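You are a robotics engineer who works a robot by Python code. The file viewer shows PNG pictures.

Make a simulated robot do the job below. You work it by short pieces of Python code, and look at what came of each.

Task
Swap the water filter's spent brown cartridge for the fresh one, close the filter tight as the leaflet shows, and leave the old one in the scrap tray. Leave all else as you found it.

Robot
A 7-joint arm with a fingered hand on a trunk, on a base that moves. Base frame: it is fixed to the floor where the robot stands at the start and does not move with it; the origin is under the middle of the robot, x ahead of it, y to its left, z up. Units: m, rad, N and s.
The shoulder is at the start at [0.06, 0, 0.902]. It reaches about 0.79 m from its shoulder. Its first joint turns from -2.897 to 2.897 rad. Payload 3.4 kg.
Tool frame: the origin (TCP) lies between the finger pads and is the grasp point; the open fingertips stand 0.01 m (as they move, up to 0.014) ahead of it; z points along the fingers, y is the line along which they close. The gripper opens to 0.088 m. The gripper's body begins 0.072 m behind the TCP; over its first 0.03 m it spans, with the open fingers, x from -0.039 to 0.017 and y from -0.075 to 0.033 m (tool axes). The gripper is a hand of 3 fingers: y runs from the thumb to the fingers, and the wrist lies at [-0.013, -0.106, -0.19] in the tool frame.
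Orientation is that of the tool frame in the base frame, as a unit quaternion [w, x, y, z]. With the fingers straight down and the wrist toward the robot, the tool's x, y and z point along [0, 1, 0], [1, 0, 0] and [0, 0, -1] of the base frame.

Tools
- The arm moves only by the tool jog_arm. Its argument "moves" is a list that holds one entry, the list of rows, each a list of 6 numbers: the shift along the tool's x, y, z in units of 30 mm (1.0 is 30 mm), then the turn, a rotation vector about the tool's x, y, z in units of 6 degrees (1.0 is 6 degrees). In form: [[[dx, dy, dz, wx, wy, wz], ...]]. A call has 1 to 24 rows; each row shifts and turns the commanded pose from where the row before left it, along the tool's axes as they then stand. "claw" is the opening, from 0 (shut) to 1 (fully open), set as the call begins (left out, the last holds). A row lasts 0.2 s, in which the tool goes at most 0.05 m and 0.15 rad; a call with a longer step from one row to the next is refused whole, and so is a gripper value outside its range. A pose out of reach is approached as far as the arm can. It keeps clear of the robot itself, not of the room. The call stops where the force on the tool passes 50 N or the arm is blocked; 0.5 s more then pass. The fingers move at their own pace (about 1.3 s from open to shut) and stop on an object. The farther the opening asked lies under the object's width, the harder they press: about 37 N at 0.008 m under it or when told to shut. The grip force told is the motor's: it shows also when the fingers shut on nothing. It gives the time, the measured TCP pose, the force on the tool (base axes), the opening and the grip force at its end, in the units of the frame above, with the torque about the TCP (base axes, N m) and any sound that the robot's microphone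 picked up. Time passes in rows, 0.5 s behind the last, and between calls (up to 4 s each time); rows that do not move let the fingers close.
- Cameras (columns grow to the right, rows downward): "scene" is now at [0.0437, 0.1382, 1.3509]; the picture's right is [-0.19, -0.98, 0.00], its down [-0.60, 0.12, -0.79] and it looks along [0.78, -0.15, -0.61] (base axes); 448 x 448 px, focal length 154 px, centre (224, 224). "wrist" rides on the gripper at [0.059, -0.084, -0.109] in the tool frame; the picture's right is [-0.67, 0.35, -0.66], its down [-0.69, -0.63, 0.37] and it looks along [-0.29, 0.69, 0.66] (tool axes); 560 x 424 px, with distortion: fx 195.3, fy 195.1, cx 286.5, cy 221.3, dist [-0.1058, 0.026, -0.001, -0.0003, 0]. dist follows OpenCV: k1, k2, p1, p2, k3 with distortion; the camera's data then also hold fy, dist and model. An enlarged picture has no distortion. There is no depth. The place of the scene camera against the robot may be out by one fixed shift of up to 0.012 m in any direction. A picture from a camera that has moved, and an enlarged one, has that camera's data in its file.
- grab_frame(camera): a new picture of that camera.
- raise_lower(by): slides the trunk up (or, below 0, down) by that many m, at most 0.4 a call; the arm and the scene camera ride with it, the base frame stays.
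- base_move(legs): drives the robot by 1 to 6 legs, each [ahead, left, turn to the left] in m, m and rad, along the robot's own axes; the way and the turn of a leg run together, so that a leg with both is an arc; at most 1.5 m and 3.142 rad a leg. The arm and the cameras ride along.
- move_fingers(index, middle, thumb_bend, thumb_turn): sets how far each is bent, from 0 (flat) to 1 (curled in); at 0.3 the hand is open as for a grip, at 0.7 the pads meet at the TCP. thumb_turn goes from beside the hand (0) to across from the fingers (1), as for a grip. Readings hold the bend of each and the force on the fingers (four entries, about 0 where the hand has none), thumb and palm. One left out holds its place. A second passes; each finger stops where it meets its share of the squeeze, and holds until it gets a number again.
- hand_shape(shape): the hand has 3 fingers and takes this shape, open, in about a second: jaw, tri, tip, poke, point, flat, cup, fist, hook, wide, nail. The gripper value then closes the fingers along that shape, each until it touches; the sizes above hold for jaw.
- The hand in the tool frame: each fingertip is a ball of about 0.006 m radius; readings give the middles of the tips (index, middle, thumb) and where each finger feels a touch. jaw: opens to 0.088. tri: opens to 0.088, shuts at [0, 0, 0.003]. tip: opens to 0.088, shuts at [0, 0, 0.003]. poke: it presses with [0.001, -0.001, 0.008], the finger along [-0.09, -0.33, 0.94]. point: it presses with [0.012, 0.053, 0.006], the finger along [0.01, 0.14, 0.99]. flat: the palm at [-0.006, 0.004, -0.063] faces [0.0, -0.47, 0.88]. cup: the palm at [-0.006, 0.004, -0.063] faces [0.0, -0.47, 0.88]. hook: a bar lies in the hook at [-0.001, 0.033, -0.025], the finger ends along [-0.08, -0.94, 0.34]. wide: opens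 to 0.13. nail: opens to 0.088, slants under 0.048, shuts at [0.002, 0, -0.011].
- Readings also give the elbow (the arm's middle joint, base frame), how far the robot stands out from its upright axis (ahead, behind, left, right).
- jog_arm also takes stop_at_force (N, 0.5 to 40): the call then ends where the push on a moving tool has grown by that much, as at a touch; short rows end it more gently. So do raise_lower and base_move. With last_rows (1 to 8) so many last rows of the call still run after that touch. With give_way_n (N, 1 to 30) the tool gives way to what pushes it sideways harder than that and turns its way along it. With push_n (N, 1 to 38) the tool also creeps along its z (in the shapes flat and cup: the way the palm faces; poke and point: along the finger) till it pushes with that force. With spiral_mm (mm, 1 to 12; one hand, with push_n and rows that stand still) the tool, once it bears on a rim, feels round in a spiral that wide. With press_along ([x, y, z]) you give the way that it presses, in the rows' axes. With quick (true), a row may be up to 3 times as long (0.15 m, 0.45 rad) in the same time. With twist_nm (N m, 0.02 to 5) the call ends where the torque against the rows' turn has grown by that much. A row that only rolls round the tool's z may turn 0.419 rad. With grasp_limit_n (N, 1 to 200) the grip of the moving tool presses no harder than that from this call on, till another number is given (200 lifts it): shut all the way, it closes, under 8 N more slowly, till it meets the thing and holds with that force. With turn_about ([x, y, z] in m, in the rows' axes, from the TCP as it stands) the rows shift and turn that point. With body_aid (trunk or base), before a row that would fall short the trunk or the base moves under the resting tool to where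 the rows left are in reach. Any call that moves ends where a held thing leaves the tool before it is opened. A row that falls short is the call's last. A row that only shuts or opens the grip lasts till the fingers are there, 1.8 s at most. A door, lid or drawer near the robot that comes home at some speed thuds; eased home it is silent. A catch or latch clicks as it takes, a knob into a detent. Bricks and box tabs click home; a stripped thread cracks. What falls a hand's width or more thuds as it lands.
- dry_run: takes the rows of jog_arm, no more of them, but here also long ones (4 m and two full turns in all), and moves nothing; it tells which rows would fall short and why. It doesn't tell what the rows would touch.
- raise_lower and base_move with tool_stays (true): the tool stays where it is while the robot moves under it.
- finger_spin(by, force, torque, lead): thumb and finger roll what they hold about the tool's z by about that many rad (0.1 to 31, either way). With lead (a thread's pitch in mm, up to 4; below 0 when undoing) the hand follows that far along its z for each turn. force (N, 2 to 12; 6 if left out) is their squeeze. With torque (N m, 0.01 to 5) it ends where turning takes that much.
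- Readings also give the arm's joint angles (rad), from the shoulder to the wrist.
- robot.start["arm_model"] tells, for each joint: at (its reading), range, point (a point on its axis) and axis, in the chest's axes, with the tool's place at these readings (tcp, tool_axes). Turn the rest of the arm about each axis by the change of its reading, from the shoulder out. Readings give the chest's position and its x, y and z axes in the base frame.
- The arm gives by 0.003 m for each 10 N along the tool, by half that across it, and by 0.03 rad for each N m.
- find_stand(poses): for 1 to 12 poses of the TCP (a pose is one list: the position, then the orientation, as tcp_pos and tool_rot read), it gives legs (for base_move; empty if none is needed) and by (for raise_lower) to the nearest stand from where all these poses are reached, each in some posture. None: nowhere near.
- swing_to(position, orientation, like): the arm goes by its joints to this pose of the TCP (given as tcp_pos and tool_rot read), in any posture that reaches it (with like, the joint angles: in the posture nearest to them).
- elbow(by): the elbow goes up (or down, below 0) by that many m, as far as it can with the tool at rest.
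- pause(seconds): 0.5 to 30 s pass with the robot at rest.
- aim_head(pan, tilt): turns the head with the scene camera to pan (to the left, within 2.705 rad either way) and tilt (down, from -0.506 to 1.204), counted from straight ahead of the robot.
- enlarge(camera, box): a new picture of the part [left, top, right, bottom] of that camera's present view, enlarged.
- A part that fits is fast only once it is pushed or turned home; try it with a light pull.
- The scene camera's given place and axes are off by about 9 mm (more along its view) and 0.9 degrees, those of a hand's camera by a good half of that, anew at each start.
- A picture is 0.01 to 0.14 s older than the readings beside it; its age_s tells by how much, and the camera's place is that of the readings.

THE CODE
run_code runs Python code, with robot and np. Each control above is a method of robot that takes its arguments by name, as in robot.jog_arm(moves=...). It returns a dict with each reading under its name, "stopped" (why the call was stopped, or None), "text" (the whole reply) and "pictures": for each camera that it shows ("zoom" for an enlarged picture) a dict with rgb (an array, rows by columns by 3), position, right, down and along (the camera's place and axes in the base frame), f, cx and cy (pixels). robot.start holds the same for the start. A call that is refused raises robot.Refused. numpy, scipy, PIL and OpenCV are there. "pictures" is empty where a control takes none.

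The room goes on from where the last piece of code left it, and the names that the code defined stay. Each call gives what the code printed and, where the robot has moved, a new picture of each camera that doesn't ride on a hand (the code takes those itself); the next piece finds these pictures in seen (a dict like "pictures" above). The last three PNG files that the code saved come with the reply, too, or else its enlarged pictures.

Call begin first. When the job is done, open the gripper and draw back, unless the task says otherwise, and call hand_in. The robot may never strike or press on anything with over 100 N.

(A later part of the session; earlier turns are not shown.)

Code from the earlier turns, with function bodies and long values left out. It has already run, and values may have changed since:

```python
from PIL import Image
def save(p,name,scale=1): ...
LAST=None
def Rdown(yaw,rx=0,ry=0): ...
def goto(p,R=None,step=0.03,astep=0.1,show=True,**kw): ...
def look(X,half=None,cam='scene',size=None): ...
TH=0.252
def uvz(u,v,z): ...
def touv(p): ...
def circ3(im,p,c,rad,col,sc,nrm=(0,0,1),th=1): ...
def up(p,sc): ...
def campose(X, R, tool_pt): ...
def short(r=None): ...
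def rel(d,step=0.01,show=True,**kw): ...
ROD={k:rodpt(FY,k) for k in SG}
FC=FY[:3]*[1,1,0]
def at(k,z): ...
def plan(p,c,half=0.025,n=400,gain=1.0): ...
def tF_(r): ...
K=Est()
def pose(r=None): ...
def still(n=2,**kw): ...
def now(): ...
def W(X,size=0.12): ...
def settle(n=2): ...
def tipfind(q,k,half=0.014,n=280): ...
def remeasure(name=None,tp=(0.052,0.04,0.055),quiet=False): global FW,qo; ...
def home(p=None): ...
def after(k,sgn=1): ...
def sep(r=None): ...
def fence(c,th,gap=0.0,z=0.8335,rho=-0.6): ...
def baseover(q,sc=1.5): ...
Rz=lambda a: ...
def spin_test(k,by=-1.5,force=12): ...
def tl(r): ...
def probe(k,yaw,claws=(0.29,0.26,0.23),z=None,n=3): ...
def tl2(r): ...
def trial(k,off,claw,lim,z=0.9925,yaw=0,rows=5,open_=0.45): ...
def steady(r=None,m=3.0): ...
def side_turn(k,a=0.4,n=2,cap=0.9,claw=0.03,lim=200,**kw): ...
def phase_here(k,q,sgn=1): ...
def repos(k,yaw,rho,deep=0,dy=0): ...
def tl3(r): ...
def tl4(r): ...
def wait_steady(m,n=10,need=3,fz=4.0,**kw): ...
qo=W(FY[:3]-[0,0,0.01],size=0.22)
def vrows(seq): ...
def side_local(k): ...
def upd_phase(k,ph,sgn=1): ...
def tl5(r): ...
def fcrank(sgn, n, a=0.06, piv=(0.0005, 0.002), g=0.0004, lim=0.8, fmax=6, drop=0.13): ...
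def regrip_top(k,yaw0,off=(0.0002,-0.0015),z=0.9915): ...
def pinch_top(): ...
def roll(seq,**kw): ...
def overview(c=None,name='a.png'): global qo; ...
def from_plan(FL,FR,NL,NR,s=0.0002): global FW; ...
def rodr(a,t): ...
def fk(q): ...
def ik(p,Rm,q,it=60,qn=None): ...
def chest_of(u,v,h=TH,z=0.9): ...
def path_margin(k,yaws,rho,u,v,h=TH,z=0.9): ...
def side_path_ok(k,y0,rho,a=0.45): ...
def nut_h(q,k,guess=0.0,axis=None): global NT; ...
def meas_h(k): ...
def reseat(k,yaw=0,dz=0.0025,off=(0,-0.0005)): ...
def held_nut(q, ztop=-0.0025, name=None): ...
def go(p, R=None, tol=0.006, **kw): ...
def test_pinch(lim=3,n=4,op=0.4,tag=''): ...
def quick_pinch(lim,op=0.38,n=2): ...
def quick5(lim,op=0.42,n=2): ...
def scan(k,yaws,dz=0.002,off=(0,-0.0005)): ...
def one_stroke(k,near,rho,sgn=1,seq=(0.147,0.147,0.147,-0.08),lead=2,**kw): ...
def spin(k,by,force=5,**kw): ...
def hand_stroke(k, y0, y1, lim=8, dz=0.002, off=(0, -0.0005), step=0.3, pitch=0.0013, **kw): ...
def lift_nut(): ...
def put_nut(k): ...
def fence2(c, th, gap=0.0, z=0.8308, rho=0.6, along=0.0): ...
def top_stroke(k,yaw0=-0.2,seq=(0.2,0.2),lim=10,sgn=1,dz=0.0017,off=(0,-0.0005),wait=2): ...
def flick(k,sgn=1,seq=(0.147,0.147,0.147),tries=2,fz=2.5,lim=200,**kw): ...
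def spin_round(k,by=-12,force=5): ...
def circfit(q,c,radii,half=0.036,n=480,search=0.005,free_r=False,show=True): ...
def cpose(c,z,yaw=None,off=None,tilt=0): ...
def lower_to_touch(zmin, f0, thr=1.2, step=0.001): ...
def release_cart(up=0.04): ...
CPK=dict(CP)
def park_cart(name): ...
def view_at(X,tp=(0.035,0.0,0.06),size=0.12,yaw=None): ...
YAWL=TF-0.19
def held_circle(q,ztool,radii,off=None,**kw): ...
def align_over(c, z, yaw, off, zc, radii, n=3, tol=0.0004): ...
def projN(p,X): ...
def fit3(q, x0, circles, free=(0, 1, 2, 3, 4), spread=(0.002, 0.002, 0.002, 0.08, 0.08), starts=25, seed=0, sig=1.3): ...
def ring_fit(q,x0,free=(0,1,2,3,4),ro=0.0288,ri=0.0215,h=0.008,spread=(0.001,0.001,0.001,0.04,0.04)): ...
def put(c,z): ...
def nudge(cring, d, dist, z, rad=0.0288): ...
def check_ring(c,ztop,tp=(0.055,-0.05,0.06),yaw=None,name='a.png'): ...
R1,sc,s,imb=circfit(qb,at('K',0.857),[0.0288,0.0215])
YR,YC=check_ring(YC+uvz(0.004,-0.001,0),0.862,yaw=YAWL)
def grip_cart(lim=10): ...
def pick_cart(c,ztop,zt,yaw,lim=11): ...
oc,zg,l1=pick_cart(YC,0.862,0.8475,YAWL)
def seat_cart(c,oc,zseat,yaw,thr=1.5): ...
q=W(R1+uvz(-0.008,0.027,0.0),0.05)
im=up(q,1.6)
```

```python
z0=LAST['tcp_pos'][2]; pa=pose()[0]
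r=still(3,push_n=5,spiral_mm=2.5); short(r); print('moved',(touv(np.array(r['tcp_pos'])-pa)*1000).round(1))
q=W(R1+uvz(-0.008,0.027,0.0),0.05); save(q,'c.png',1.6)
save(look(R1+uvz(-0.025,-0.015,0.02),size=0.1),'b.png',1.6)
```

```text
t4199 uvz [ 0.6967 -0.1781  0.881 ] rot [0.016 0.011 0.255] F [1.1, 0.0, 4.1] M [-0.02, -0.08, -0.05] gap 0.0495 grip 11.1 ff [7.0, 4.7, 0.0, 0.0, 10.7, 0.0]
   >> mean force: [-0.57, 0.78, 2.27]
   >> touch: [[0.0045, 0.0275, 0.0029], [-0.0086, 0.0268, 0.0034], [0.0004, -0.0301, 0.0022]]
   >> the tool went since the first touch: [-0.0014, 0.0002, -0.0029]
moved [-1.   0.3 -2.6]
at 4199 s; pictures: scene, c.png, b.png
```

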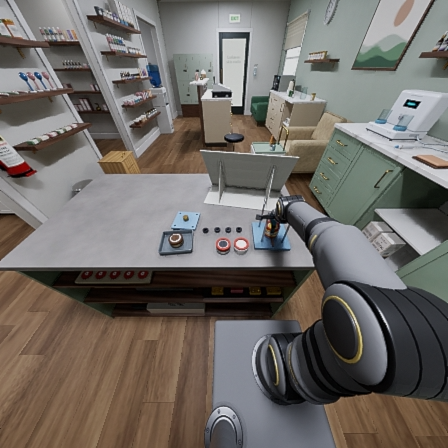

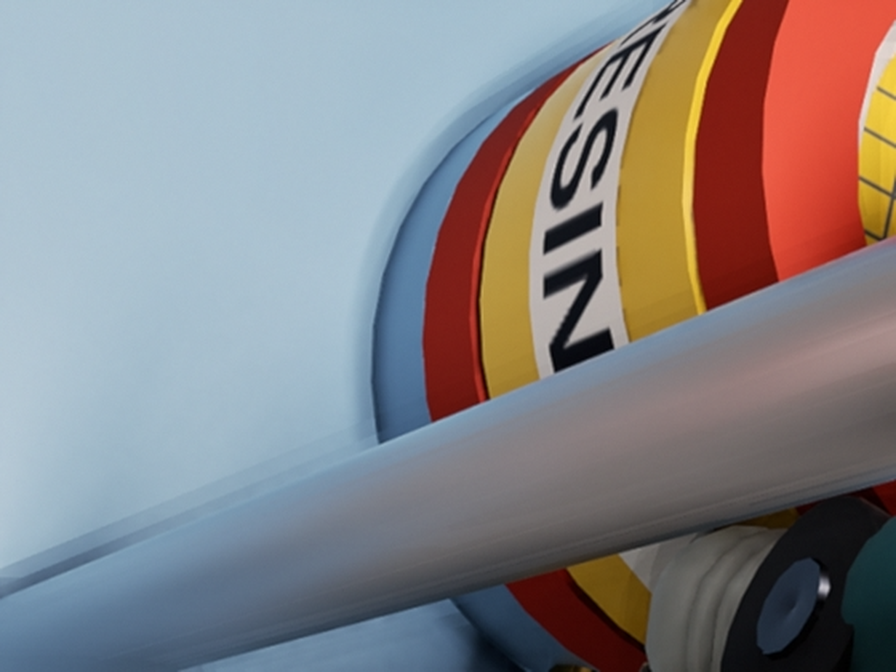

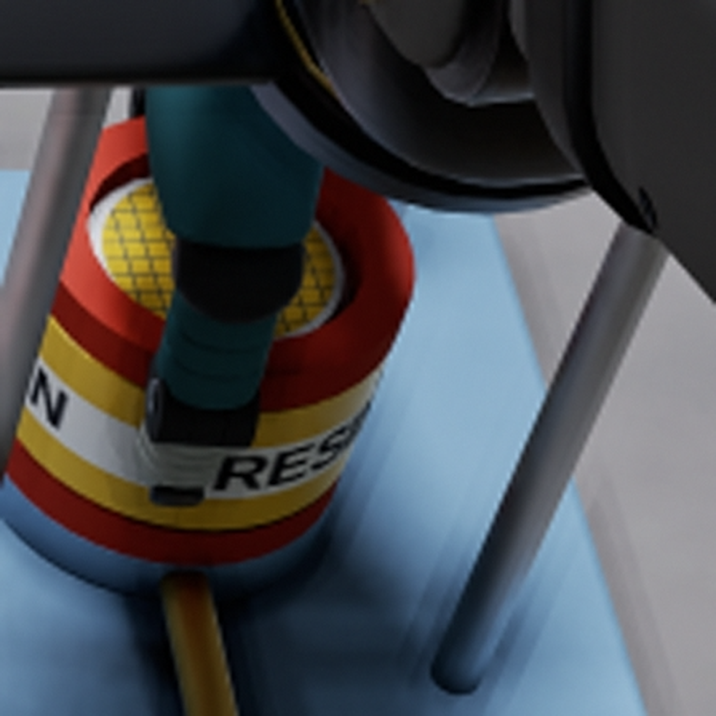

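```python
def leave_stack():
    rel([0,0,0.001],show=False); still(3,claw=0,grasp_limit_n=2); still(4,claw=0.9,grasp_limit_n=200); K.fixedgrip=True
    t,R=pose(); r=go([t[0],t[1],1.05],R,step=0.015)
def stack_ring(ztop,name='b.png'):
    q=view_at(at('K',ztop),tp=(0.055,-0.06,max(0.06,1.027-ztop)),size=0.12)
    X,sc,s,im=circfit(q,at('K',ztop),[0.0288,0.0215],free_r=True,search=0.003); X2,_,s2,im2=circfit(q,at('K',ztop-0.0045),[0.0181],search=0.003)
    print('ring',touv(X),'scale %.3f'%sc,'mesh',touv(X2),'ring-mesh',(touv(X-X2)*1000).round(1)[:2],'mesh-axis',(touv(X2-FC)*1000).round(1)[:2]); Image.fromarray(np.hstack([im,im2])).save(name); return X,X2
leave_stack(); R2,M2=stack_ring(0.895); save(look(at('K',0.875),size=0.13),'c.png',1.3)
go(uvz(0.66,-0.03,1.04),Rdown(TH))
CR_,CC=check_ring(CPK['carbon'],0.862,yaw=YAWL)
```

```text
ring [ 0.694  -0.1799  0.895 ] scale 1.003 mesh [ 0.6943 -0.1796  0.8905] ring-mesh [-0.3 -0.2] mesh-axis [-0.3  0.7]
ring [0.6294 0.021  0.862 ] scale 1.002 mesh [0.6301 0.021  0.8575] ring-mesh [-0.7 -0. ]
at 4217 s; pictures: scene, b.png, c.png, a.png
```

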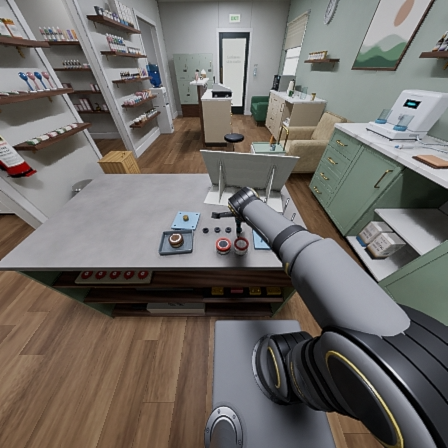

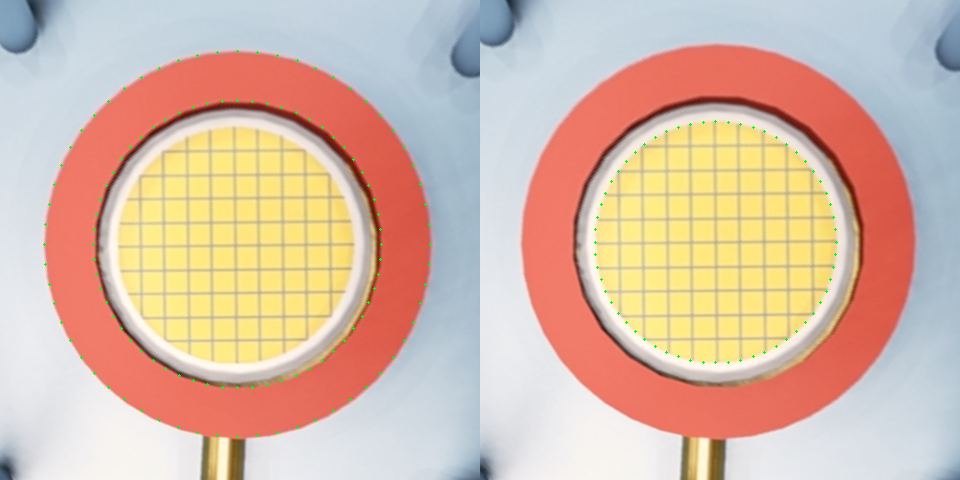

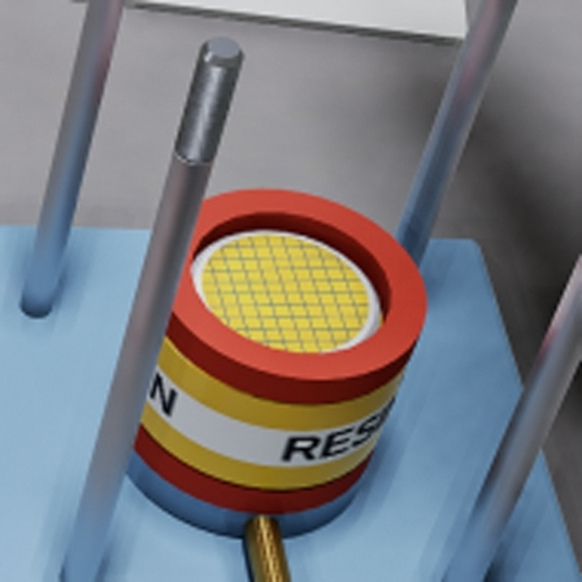

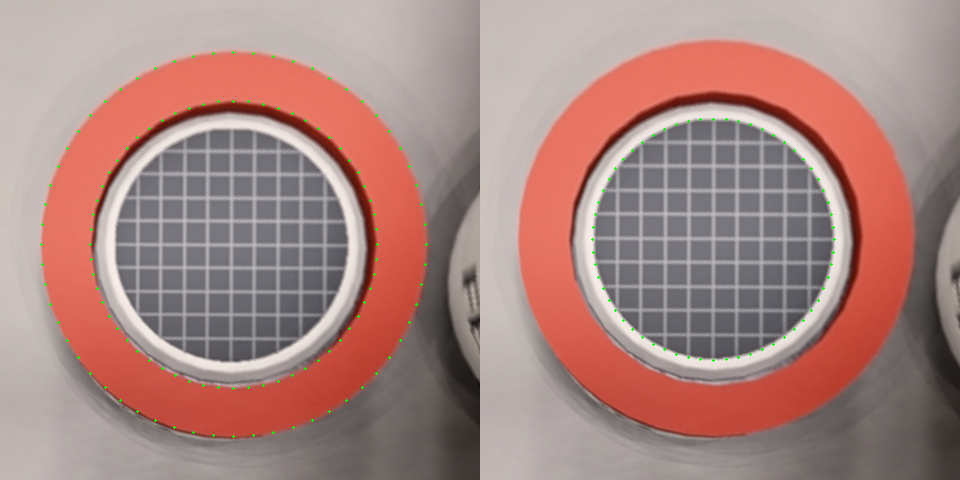

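```python
oc,zg,l1=pick_cart(CC,0.862,0.8455,YAWL)
print(oc)
if np.linalg.norm(oc-np.array([-0.002,-0.002]))<0.0025:
    dz=seat_cart(R2,oc,zg+0.071,YAWL)
    q=W(R2+uvz(-0.008,0.027,0.0),0.06); save(q,'c.png',1.3); save(look(R2+uvz(-0.025,-0.015,0.02),size=0.12),'b.png',1.3)
```

```text
held circle in tool [ -0.4  -5.  -15.8] scale 1.000 score 0.32
yaw -0.24 Ft [ 0.  -0.3 -0. ] Mz -0.02 g 0.1 [0.0, 0.1, 0.1] tips [[5, 38, 4], [-9, 38, 3], [0, -39, 3]] touch []  
yaw -0.24 Ft [ 0.3  0.  -0.1] Mz -0.05 g 5.5 [2.9, 1.5, 4.3] tips [[5, 32, 4], [-8, 32, 4], [0, -33, 4]] touch [[4, 28, 2], [-8, 27, 4], [0, -29, 2]]  
yaw -0.24 Ft [ 0.3 -0.2 -0.1] Mz 0.02 g 10.8 [7.5, 3.5, 11.1] tips [[4, 31, 4], [-10, 30, 4], [0, -33, 1]] touch [[5, 28, 3], [-8, 27, 2], [0, -29, 2]]  
yaw -0.25 Ft [-0.2 -0.4  1.1] Mz -0.01 g 11.0 [7.5, 3.5, 10.9] tips [[4, 31, 4], [-10, 30, 4], [0, -33, 1]] touch [[5, 28, 3], [-8, 27, 3], [0, -28, 2]]  
held circle in tool [ -0.7  -1.9 -15.8] scale 1.000 score 0.33
axis before [-1.8 -3.1 -0. ] after [-2.1  0.  -0. ] tips mid y -1.0
[-0.0021  0.    ]
at [ 0.6942 -0.1779  0.9257] aim [ 0.6945 -0.1778  0.9252]
  dz 6.0 z 0.9272 [-2.1 -0.  -6.1]
at 4247 s; pictures: scene, a.png, c.png, b.png
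```

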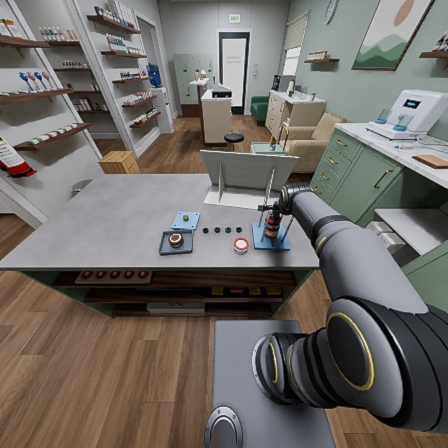

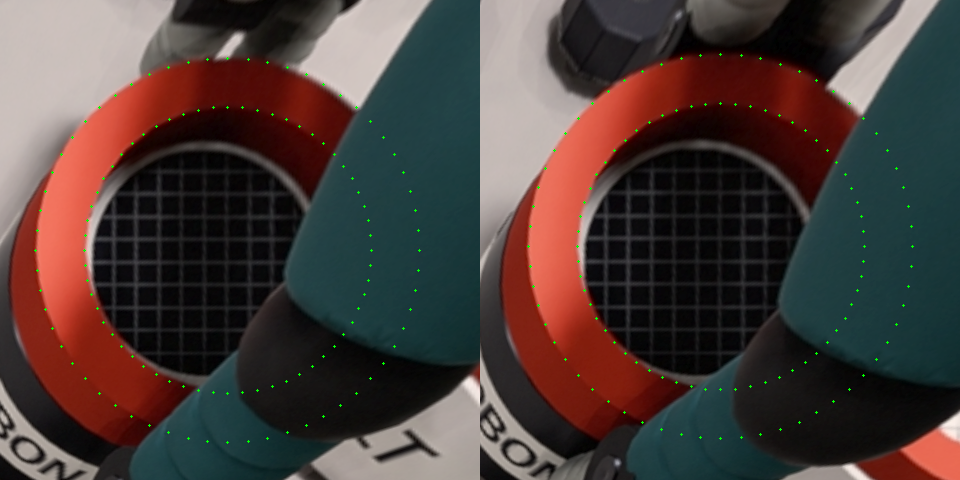

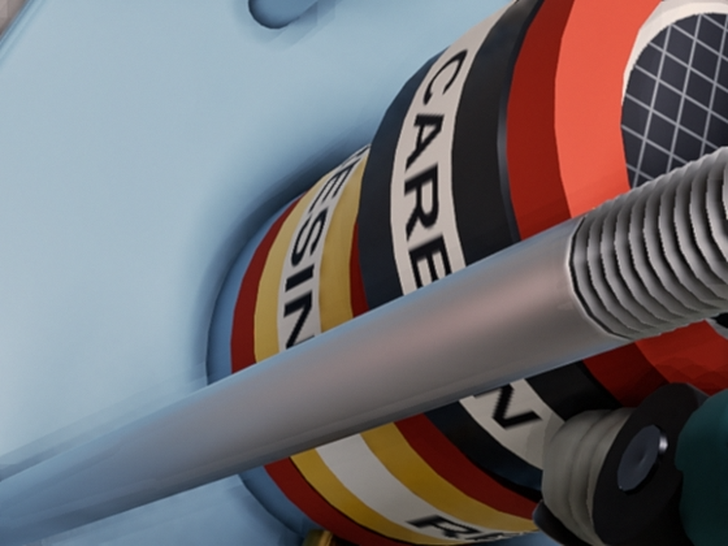

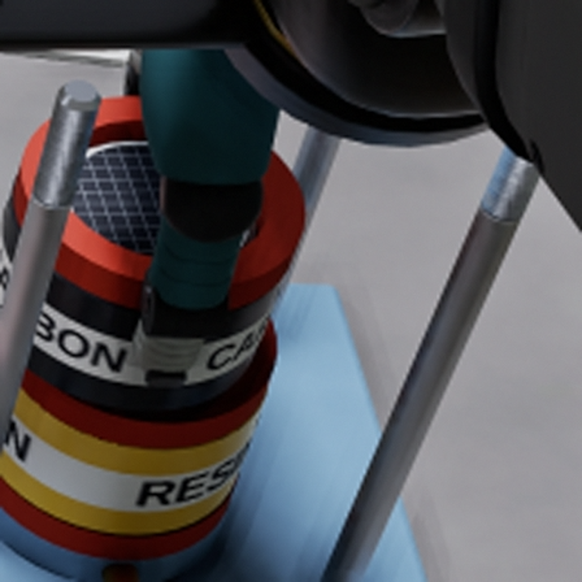

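```python
short()
for i in range(2): tl5(rel([0,0,0.01],step=0.004,show=False))
now(); short()
q=W(pose()[0]+[0,0,-0.01],0.13); l,im=held_circle(q,-0.0158,[0.0288,0.0215],off=[-0.001,-0.002],search=0.006)
im=up(q,1.5); circ3(im,q,R2*[1,1,0]+[0,0,0.895],0.0288,(0,255,0),1.5); t,R=pose()
for zz,rr in [(-0.0158,0.0288),(0.0222,0.028)]: circ3(im,q,t+R.apply([oc[0],oc[1],zz]),rr,(0,255,255),1.5)
Image.fromarray(im).save('a.png'); save(look(R2+uvz(-0.02,-0.01,0.03),size=0.15),'b.png',1.5)
```

```text
t4247 uvz [ 0.6945 -0.1778  0.9232] rot [ 0.    -0.     0.244] F [0.0, -2.1, 6.1] M [0.01, 0.01, -0.01] gap 0.0495 grip 10.9 ff [8.1, 2.4, 0.1, 0.0, 10.7, 0.2]
   >> touch: [[0.0055, 0.0281, 0.0027], [-0.0072, 0.0256, 0.0031], [0.0001, -0.0279, 0.0026]]
yaw -0.25 Ft [-0.8 -0.6  0.4] Mz 0.0 g 11.0 [8.2, 2.2, 10.3] tips [[5, 33, 3], [-9, 30, 3], [0, -32, 3]] touch [[5, 27, 3], [-9, 26, 2], [0, -28, 3]]  
yaw -0.25 Ft [-0.5 -0.7  1.2] Mz -0.02 g 11.1 [8.4, 2.1, 10.1] tips [[5, 33, 3], [-9, 30, 3], [0, -32, 3]] touch [[5, 28, 3], [-7, 25, 3], [1, -28, 3]]  
t4249 uvz [ 0.6942 -0.1774  0.9427] rot [-0.     0.     0.246] F [0.3, -0.3, -0.6] M [-0.02, 0.06, 0.03] gap 0.0488 grip 11.8 ff [7.8, 2.5, 0.0, 0.0, 9.9, 0.0]
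   >> mean force: [0.19, -0.18, -1.22]
   >> touch: [[0.0039, 0.0287, 0.0036], [-0.0081, 0.0262, 0.003], [0.0025, -0.0284, 0.0022]]
held circle in tool [  0.6  -3.7 -15.8] scale 1.000 score 0.13
at 4249 s; pictures: scene, a.png, b.png
```

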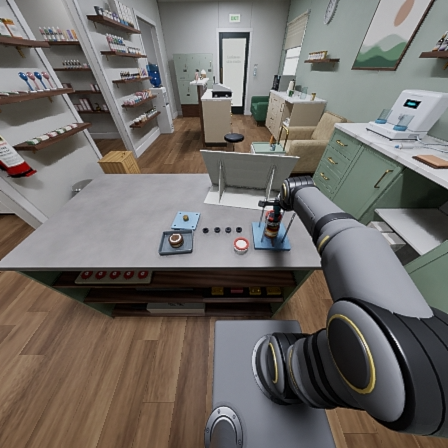

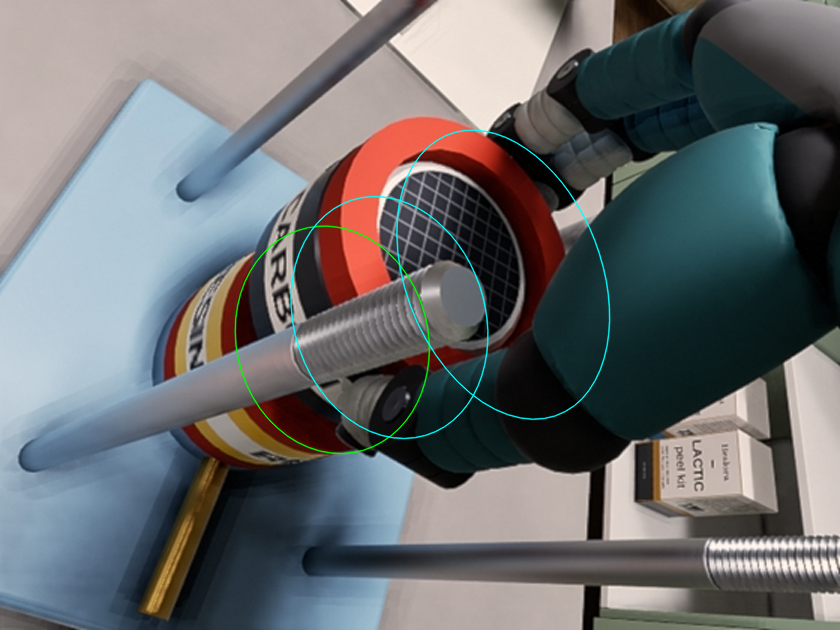

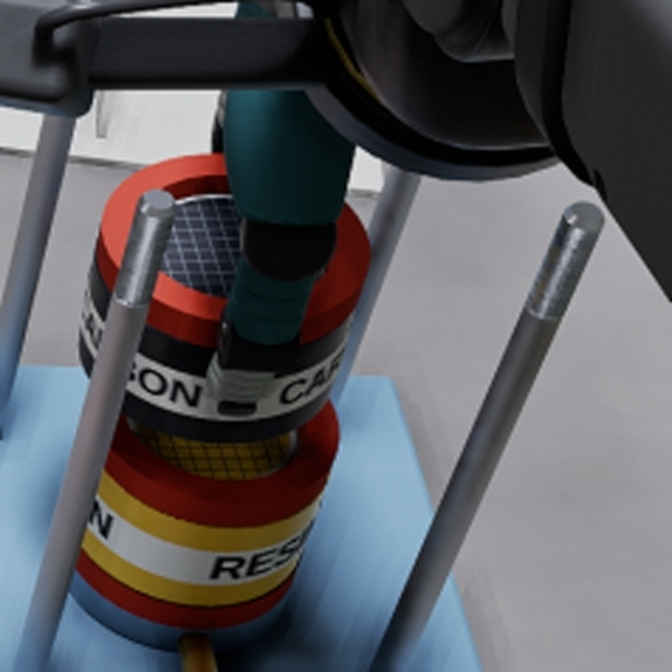

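```python
t,R=pose(); go([t[0],t[1],1.05],R,step=0.02); tl5(LAST)
p,R=cpose(CC+uvz(0,0.01,0),1.05,yaw=YAWL); go(p,R,step=0.025); p,R=cpose(CC+uvz(0,0.01,0),0.866,yaw=YAWL); go(p,R,step=0.025); tl5(LAST)
q=W(pose()[0]+[0,0,-0.01],0.13); save(q,'c.png',1.0)
lower_to_touch(0.84,-0.5); release_cart(up=0.05)
CR_,CC=check_ring(CC+uvz(0.001,0.017,0),0.862,yaw=YAWL)
```

```text
yaw -0.25 Ft [1.1 0.3 0.6] Mz -0.01 g 10.4 [7.6, 2.4, 9.7] tips [[5, 32, 3], [-9, 30, 3], [0, -31, 2]] touch [[5, 28, 2], [-8, 25, 3], [0, -28, 2]]  
yaw -0.24 Ft [-0.4 -0.3  1.5] Mz 0.04 g 11.1 [7.1, 2.7, 9.8] tips [[5, 32, 3], [-10, 30, 5], [0, -31, 2]] touch [[6, 29, 3], [-8, 26, 3], [0, -28, 1]]  
touch at [0.6324 0.0295 0.8522] True
  z 0.8505 [ 0.8  0.3 -1.7]
ring [0.6334 0.0363 0.862 ] scale 0.999 mesh [0.6335 0.0367 0.8575] ring-mesh [-0.1 -0.4]
at 4268 s; pictures: scene, c.png, a.png
```

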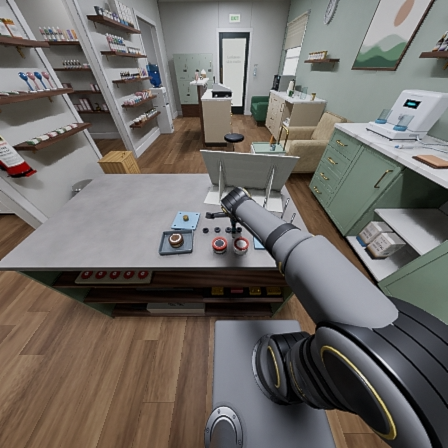

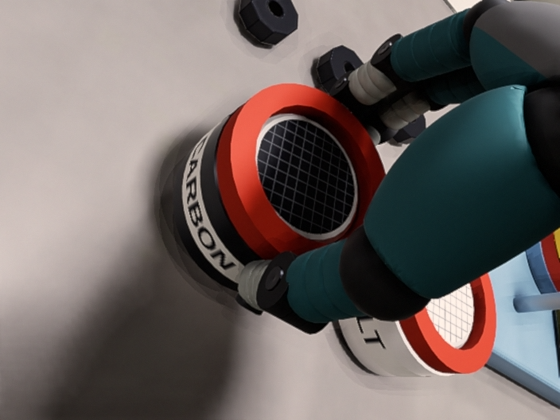

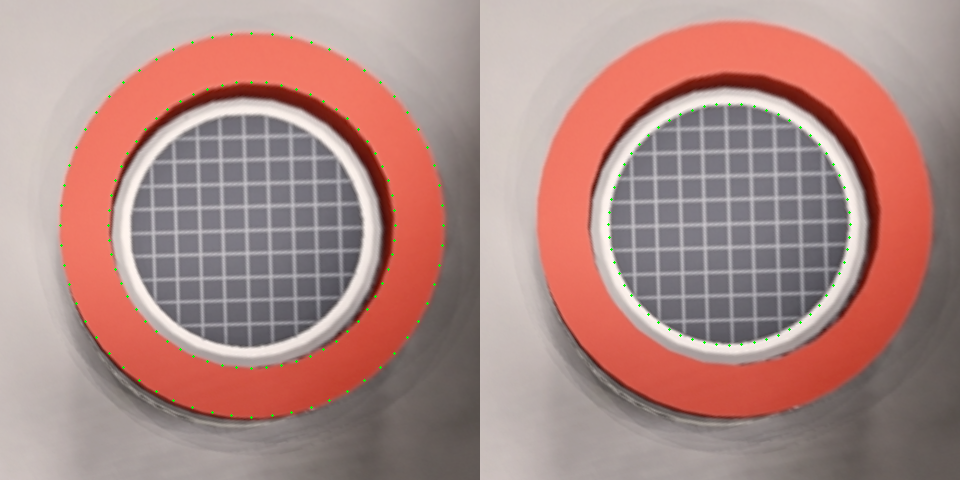

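```python
OFFC=np.array([-0.003,-0.002])
oc,zg,l1=pick_cart(CC,0.862,0.8465,YAWL); zr=l1[2]
def over_filter(c,oc,l1):
    t,R=pose(); go([t[0],t[1],1.045],R,step=0.025)
    p,R=cpose(c,1.045,yaw=YAWL,off=oc); go(p,R,step=0.025); tl5(LAST)
    q=W(pose()[0]+[0,0,0.005],0.12); l2,im=held_circle(q,l1[2],[0.0288,0.0215],off=l1[:2],search=0.004); Image.fromarray(im).save('b.png'); return oc+(l2-l1)[:2],l2
oc2,l2=over_filter(R2,oc,l1); print(oc,oc2)
def seat_cart(c,oc,zseat,yaw,thr=1.5):
    p,R=cpose(c,zseat+0.02,yaw=yaw,off=oc); r=go(p,R,step=0.02); tl5(r)
    if np.linalg.norm(tF_(r))>3: raise RuntimeError('touch')
    for dz in [0.009,0.0065,0.0045,0.003,0.0015,0.0,-0.001,-0.002]:
        p,R=cpose(c,zseat+dz,yaw=yaw,off=oc); r=goto(p,R,step=0.006,show=False); f=tF_(r); print('  dz %.1f'%(dz*1000),'z %.4f'%r['tcp_pos'][2],f.round(1),r.get('sound',''))
        if f[2]<-thr: break
    return dz
if np.linalg.norm(oc2-oc)<0.0012:
    dz=seat_cart(R2,oc2,zg+0.071,YAWL)
    q=W(R2+uvz(-0.008,0.027,0.0),0.07); save(q,'c.png',1.3)
```

```text
held circle in tool [ -3.7  -1.5 -15.8] scale 1.000 score 0.29
yaw -0.24 Ft [0.2 0.3 0. ] Mz 0.0 g 0.1 [0.0, 0.0, 0.0] tips [[5, 39, 4], [-9, 39, 3], [0, -39, 3]] touch []  
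yaw -0.24 Ft [-0.1 -0.2  0.2] Mz 0.02 g 5.3 [2.2, 2.2, 4.2] tips [[6, 32, 5], [-9, 33, 4], [0, -33, 2]] touch [[4, 28, 4], [-9, 30, 4], [0, -29, 3]]  
yaw -0.24 Ft [-0.   0.4 -0.2] Mz 0.01 g 11.2 [6.3, 3.8, 10.0] tips [[5, 31, 3], [-10, 32, 3], [0, -33, 2]] touch [[4, 28, 2], [-9, 28, 3], [0, -28, 3]]  
yaw -0.24 Ft [-0.3  0.4  1.1] Mz -0.03 g 10.7 [6.1, 4.5, 10.2] tips [[5, 31, 3], [-9, 33, 4], [-2, -34, 3]] touch [[4, 28, 3], [-8, 28, 4], [0, -29, 3]]  
held circle in tool [ -4.6  -0.9 -15.8] scale 1.000 score 0.28
axis before [-3.4 -1.9 -0. ] after [-4.4 -1.3  0. ] tips mid y -0.8
yaw -0.25 Ft [-0.3 -0.4  1.6] Mz 0.02 g 10.7 [6.4, 4.1, 10.2] tips [[5, 31, 3], [-9, 33, 4], [0, -33, 3]] touch [[4, 28, 3], [-8, 28, 3], [1, -29, 3]]  
held circle in tool [ -4.3  -0.8 -15.8] scale 1.000 score 0.28
[-0.0044 -0.0013] [-0.004  -0.0011]
yaw -0.25 Ft [-0.2 -0.2  1.8] Mz 0.02 g 10.6 [6.4, 4.1, 10.2] tips [[5, 31, 3], [-9, 32, 4], [1, -33, 3]] touch [[5, 28, 4], [-8, 28, 3], [1, -29, 3]]  
  dz 9.0 z 0.9254 [-0.1 -0.4  1.9] 
  dz 6.5 z 0.9245 [ 1.2 -0.2  1.3] 
  dz 4.5 z 0.9215 [-0.1 -0.   1.6] 
  dz 3.0 z 0.9189 [0.4 0.2 0.9] 
  dz 1.5 z 0.9184 [0.2 0.5 0.8] 
  dz 0.0 z 0.9180 [-0.   0.8 -1.9]
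at 4292 s; pictures: scene, a.png, b.png, c.png
```

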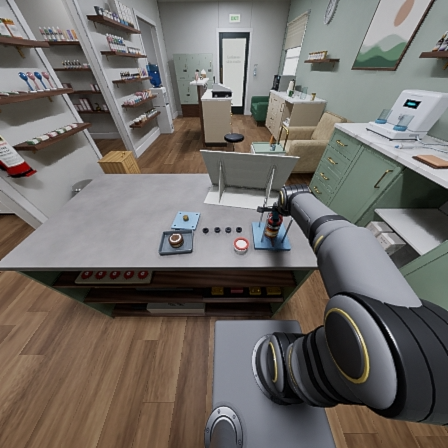

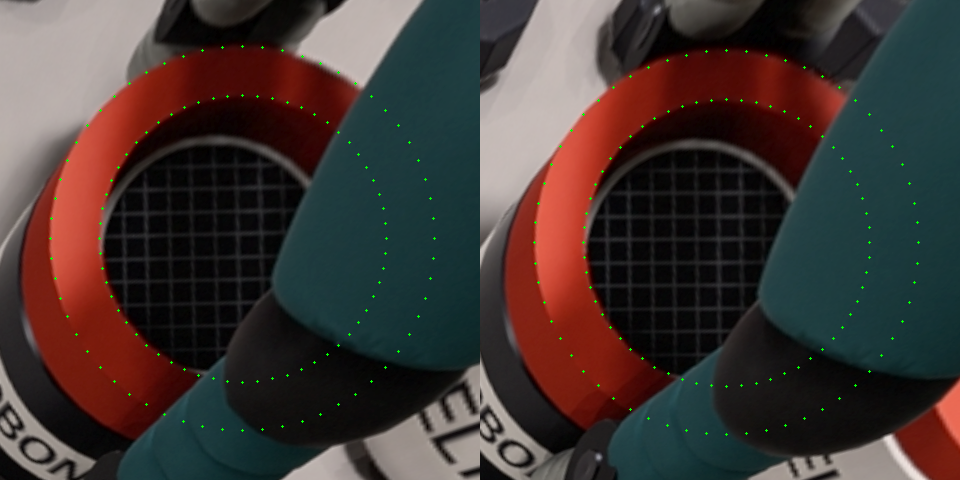

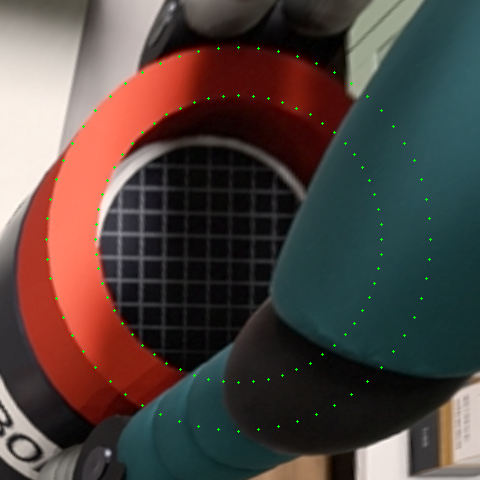

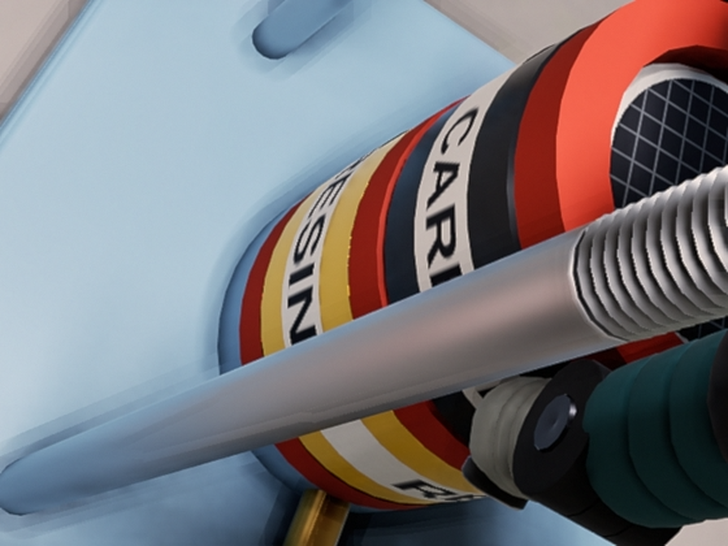

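```python
leave_stack(); R3,M3=stack_ring(0.933); save(look(at('K',0.895),size=0.15),'c.png',1.4)
go(uvz(0.66,-0.06,1.06),Rdown(TH))
go(campose(CPK['felt']+[0,0,0.862],Rdown(YAWL),(0.0,-0.03,0.1)),Rdown(YAWL)); 
FRg,FCc=check_ring(CPK['felt'],0.862,tp=(0.01,-0.04,0.06),yaw=YAWL)
```

```text
ring [ 0.6939 -0.1803  0.933 ] scale 1.003 mesh [ 0.694  -0.1797  0.9285] ring-mesh [-0.1 -0.5] mesh-axis [-0.5  0.6]
ring [ 0.6308 -0.049   0.862 ] scale 0.992 mesh [ 0.6328 -0.0469  0.8575] ring-mesh [-2.  -2.2]
at 4309 s; pictures: scene, b.png, c.png, a.png
```

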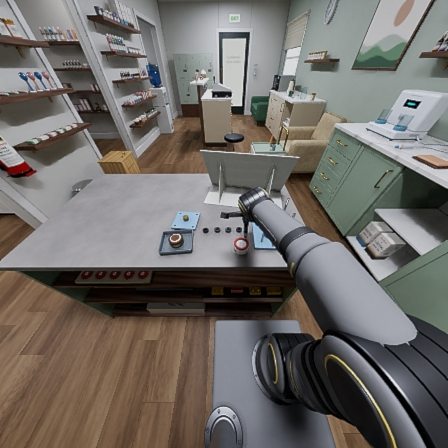

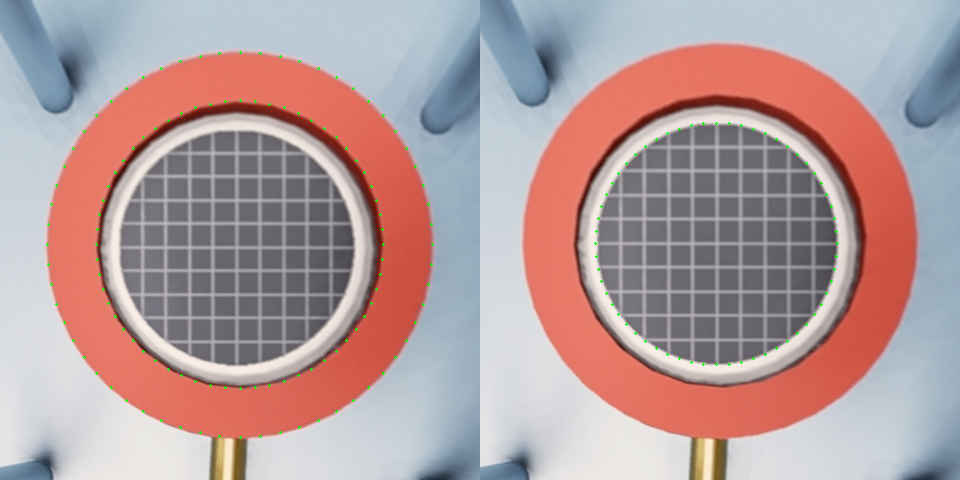

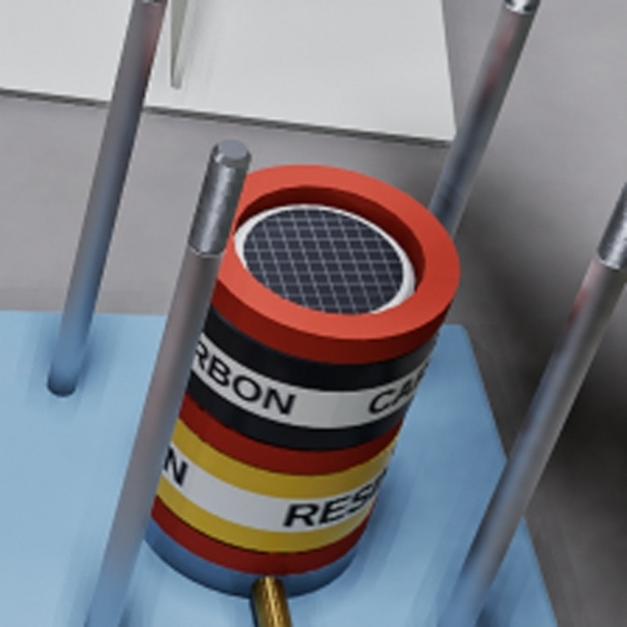

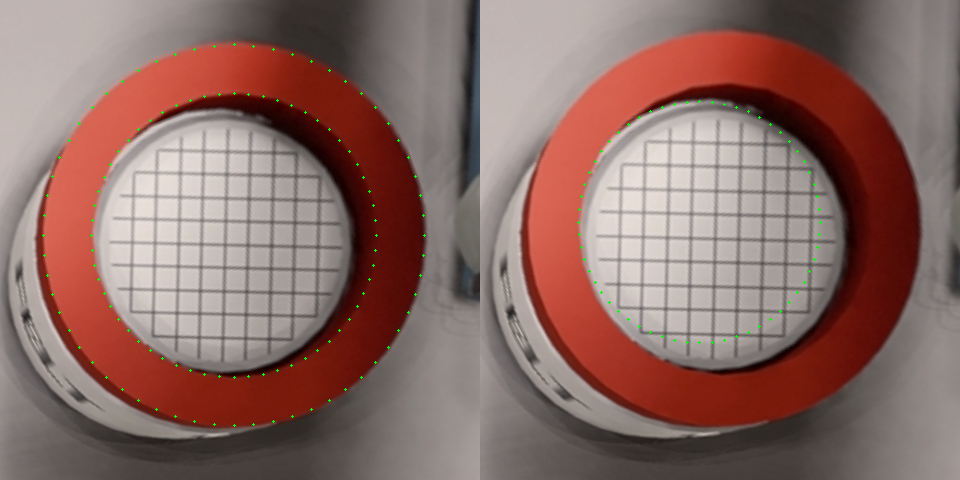

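```python
FCc=uvz(0.6306,-0.0492,0.8575)
oc,zg,l1=pick_cart(FCc,0.862,0.8465,YAWL)
oc2,l2=over_filter(R3,oc,l1); print(oc,oc2)
if np.linalg.norm(oc2-oc)<0.0012:
    dz=seat_cart(R3,oc2,zg+0.109,YAWL)
    q=W(R3+uvz(-0.008,0.027,0.0),0.07); save(q,'c.png',1.3)
```

```text
held circle in tool [ -2.8  -2.4 -15.4] scale 1.000 score 0.30
yaw -0.24 Ft [0.3 0.1 0.1] Mz 0.03 g 0.1 [0.1, 0.1, 0.0] tips [[5, 39, 3], [-9, 39, 3], [0, -40, 3]] touch []  
yaw -0.24 Ft [-0.4  0.1 -0. ] Mz 0.02 g 4.9 [2.3, 1.6, 3.9] tips [[4, 30, 4], [-9, 31, 3], [0, -36, 3]] touch [[3, 26, 3], [-9, 27, 3], [0, -30, 2]]  
yaw -0.24 Ft [ 0.1  0.1 -0. ] Mz -0.03 g 11.1 [5.9, 4.1, 10.2] tips [[6, 29, 3], [-9, 30, 3], [0, -34, 3]] touch [[3, 26, 3], [-9, 27, 3], [0, -30, 3]]  
yaw -0.24 Ft [-0.2  0.4  1.1] Mz 0.03 g 11.2 [5.7, 4.1, 10.3] tips [[6, 29, 3], [-9, 30, 3], [0, -34, 3]] touch [[4, 26, 2], [-9, 26, 3], [0, -30, 3]]  
held circle in tool [ -3.   -2.9 -15.4] scale 1.000 score 0.31
axis before [-2.8 -1.7  0. ] after [-3.1 -2.1 -0. ] tips mid y -2.4
yaw -0.25 Ft [1.2 0.7 1.1] Mz 0.01 g 10.9 [5.5, 4.1, 10.0] tips [[6, 29, 3], [-9, 30, 3], [0, -34, 3]] touch [[4, 26, 3], [-9, 27, 3], [0, -30, 3]]  
held circle in tool [ -3.2  -2.8 -15.4] scale 1.000 score 0.32
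[-0.0031 -0.0021] [-0.0033 -0.002 ]
yaw -0.24 Ft [-0.1 -0.   1.2] Mz 0.0 g 11.2 [5.6, 4.2, 10.0] tips [[6, 29, 3], [-9, 30, 3], [0, -34, 3]] touch [[4, 26, 3], [-9, 27, 3], [-1, -30, 3]]  
  dz 9.0 z 0.9648 [-0.  -0.1  1.5] 
  dz 6.5 z 0.9628 [ 0.1 -0.1  1.5] 
  dz 4.5 z 0.9596 [1.2 0.6 0.3] 
  dz 3.0 z 0.9582 [ 1.6 -1.3  0.8] 
  dz 1.5 z 0.9581 [-0.2 -0.6  1. ] 
  dz 0.0 z 0.9578 [-0.1  0.6 -3.2]
at 4331 s; pictures: scene, a.png, b.png, c.png
```

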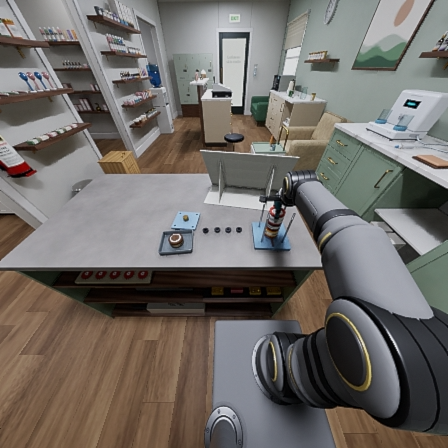

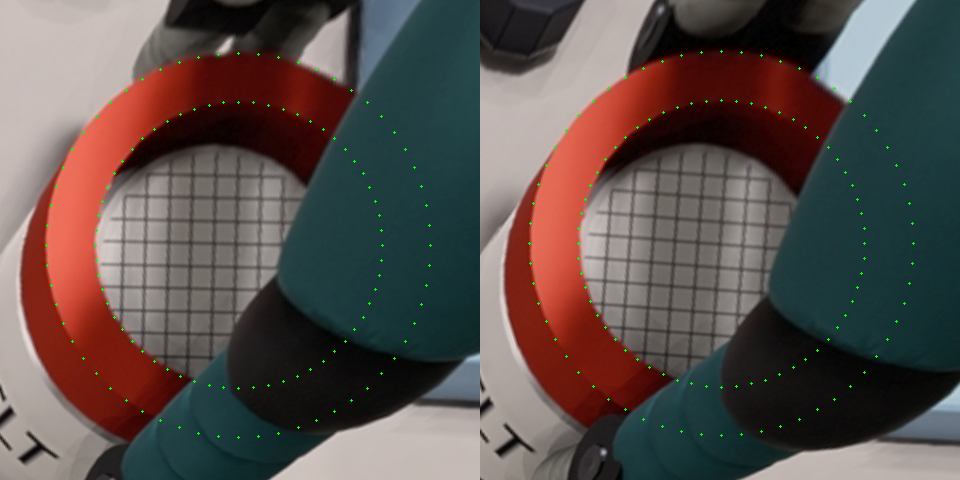

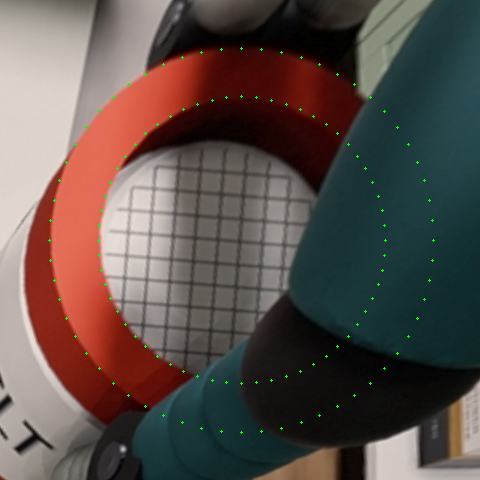

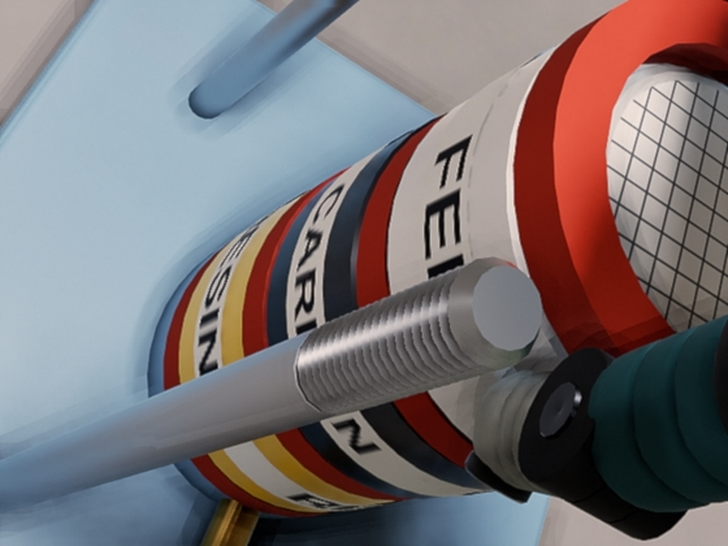

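```python
leave_stack(); remeasure()
X,sc,s,im=circfit(qo,at('K',0.971),[0.0288,0.0215],free_r=True); print('top ring vs model',(touv(X-at('K',0.971))*1000).round(1),sc)
T4=np.mean([tipfind(qo,kk)[0]-ROD[kk] for kk in ['NL','FL','FR','NR']],0); print('rods vs model',(touv(T4)*1000).round(1))
Image.fromarray(plan(qo,at('K',0.971),half=0.06,n=750,gain=1.0)['rgb']).save('b.png')
save(look(at('K',0.92),size=0.22),'a.png',1.7)
q=view_at(at('K',0.971),tp=(0.055,-0.075,0.075),size=0.13); X,sc,s,im=circfit(q,at('K',0.971),[0.0288,0.0215],free_r=True); T4=np.mean([tipfind(q,kk)[0]-ROD[kk] for kk in ['NL','FL','FR','NR']],0)
print('from straight above: ring',(touv(X-at('K',0.971))*1000).round(1),sc,'rods',(touv(T4)*1000).round(1)); Image.fromarray(plan(q,at('K',0.971),half=0.06,n=750,gain=1.0)['rgb']).save('c.png')
```

```text
resid mm 0.26 shift [ 0.0008 -0.0009] -0.0 filter [ 0.6947 -0.1805  0.9991] 0.19798586639142418
from start [ 0.0169 -0.0058] -2.8
top ring vs model [ 0.9 -0.4  0. ] 1.0075
rods vs model [ 0.6 -0.7  0. ]
from straight above: ring [-0.   0.9  0. ] 1.0003612121845857 rods [2.3 0.2 0. ]
at 4344 s; pictures: scene, b.png, a.png, c.png
```

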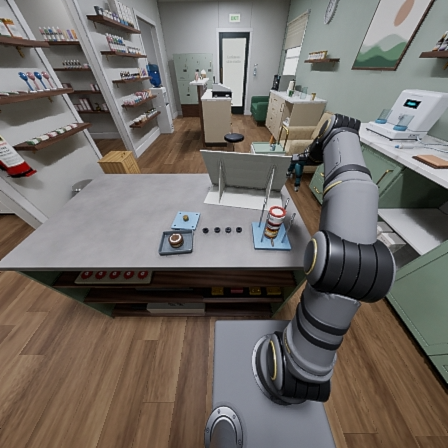

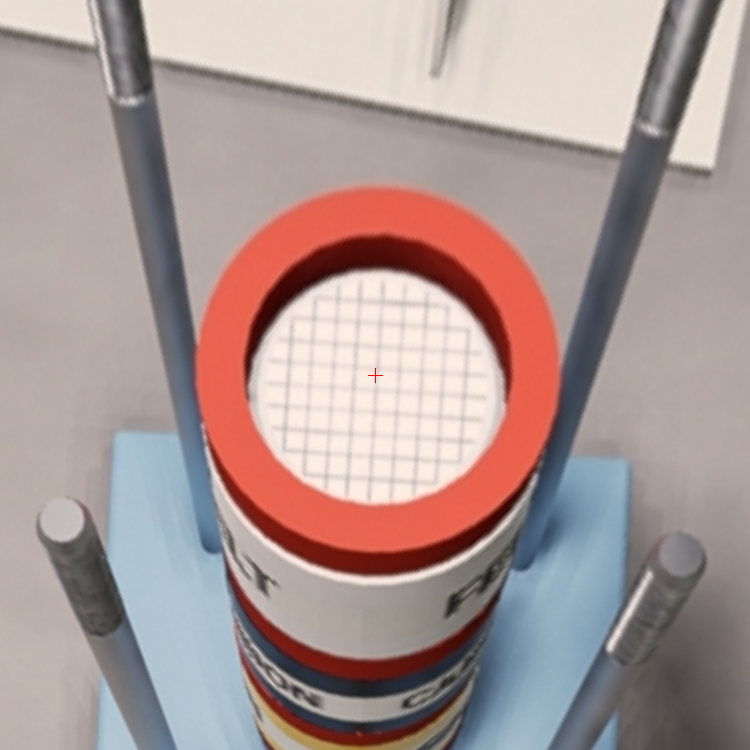

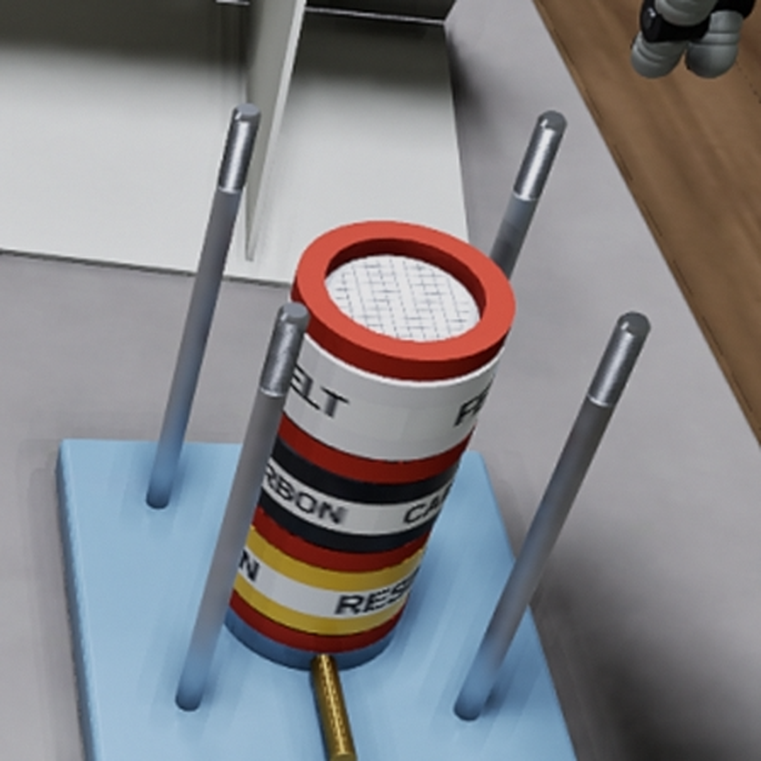

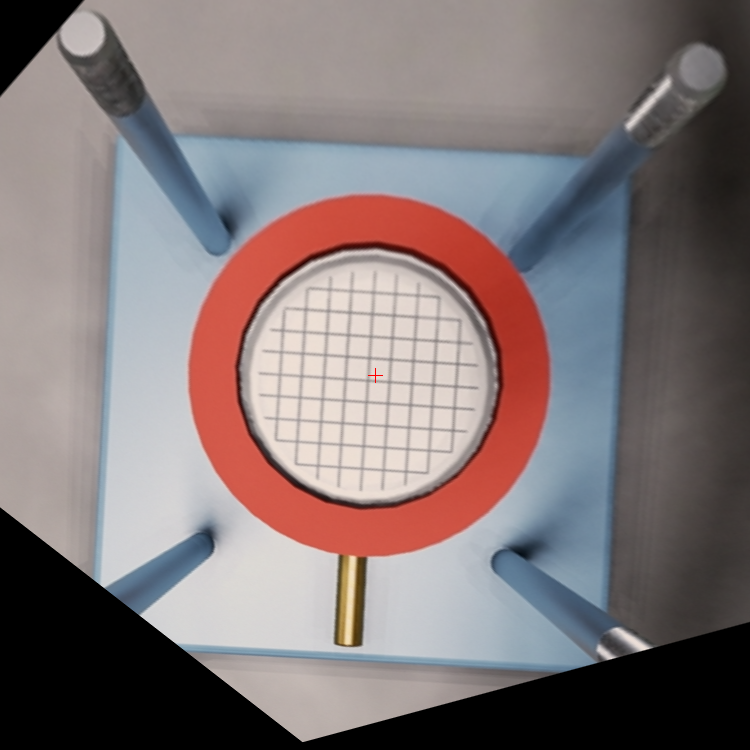

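```python
home(); remeasure('a.png'); save(qo,'b.png',1.2); short()
```

```text
home [0.035, -0.236, 0.155, 1.642, -0.052, 1.091, 0.14] None
resid mm 0.13 shift [0.0001 0.0002] 0.001 filter [ 0.6947 -0.1805  0.9991] 0.19810579914647727
from start [ 0.0169 -0.0057] -2.8
t4353 uvz [ 0.6545 -0.2325  1.0466] rot [ 0.    -0.001 -0.001] F [-1.0, 0.4, 0.6] M [-0.02, -0.01, 0.01] gap 0.0801 grip 0.0 ff [0.1, 0.1, 0.0, 0.0, 0.0, 0.0]
   >> mean force: [-0.02, 0.04, 0.19]
at 4353 s; pictures: scene, a.png, b.png
```

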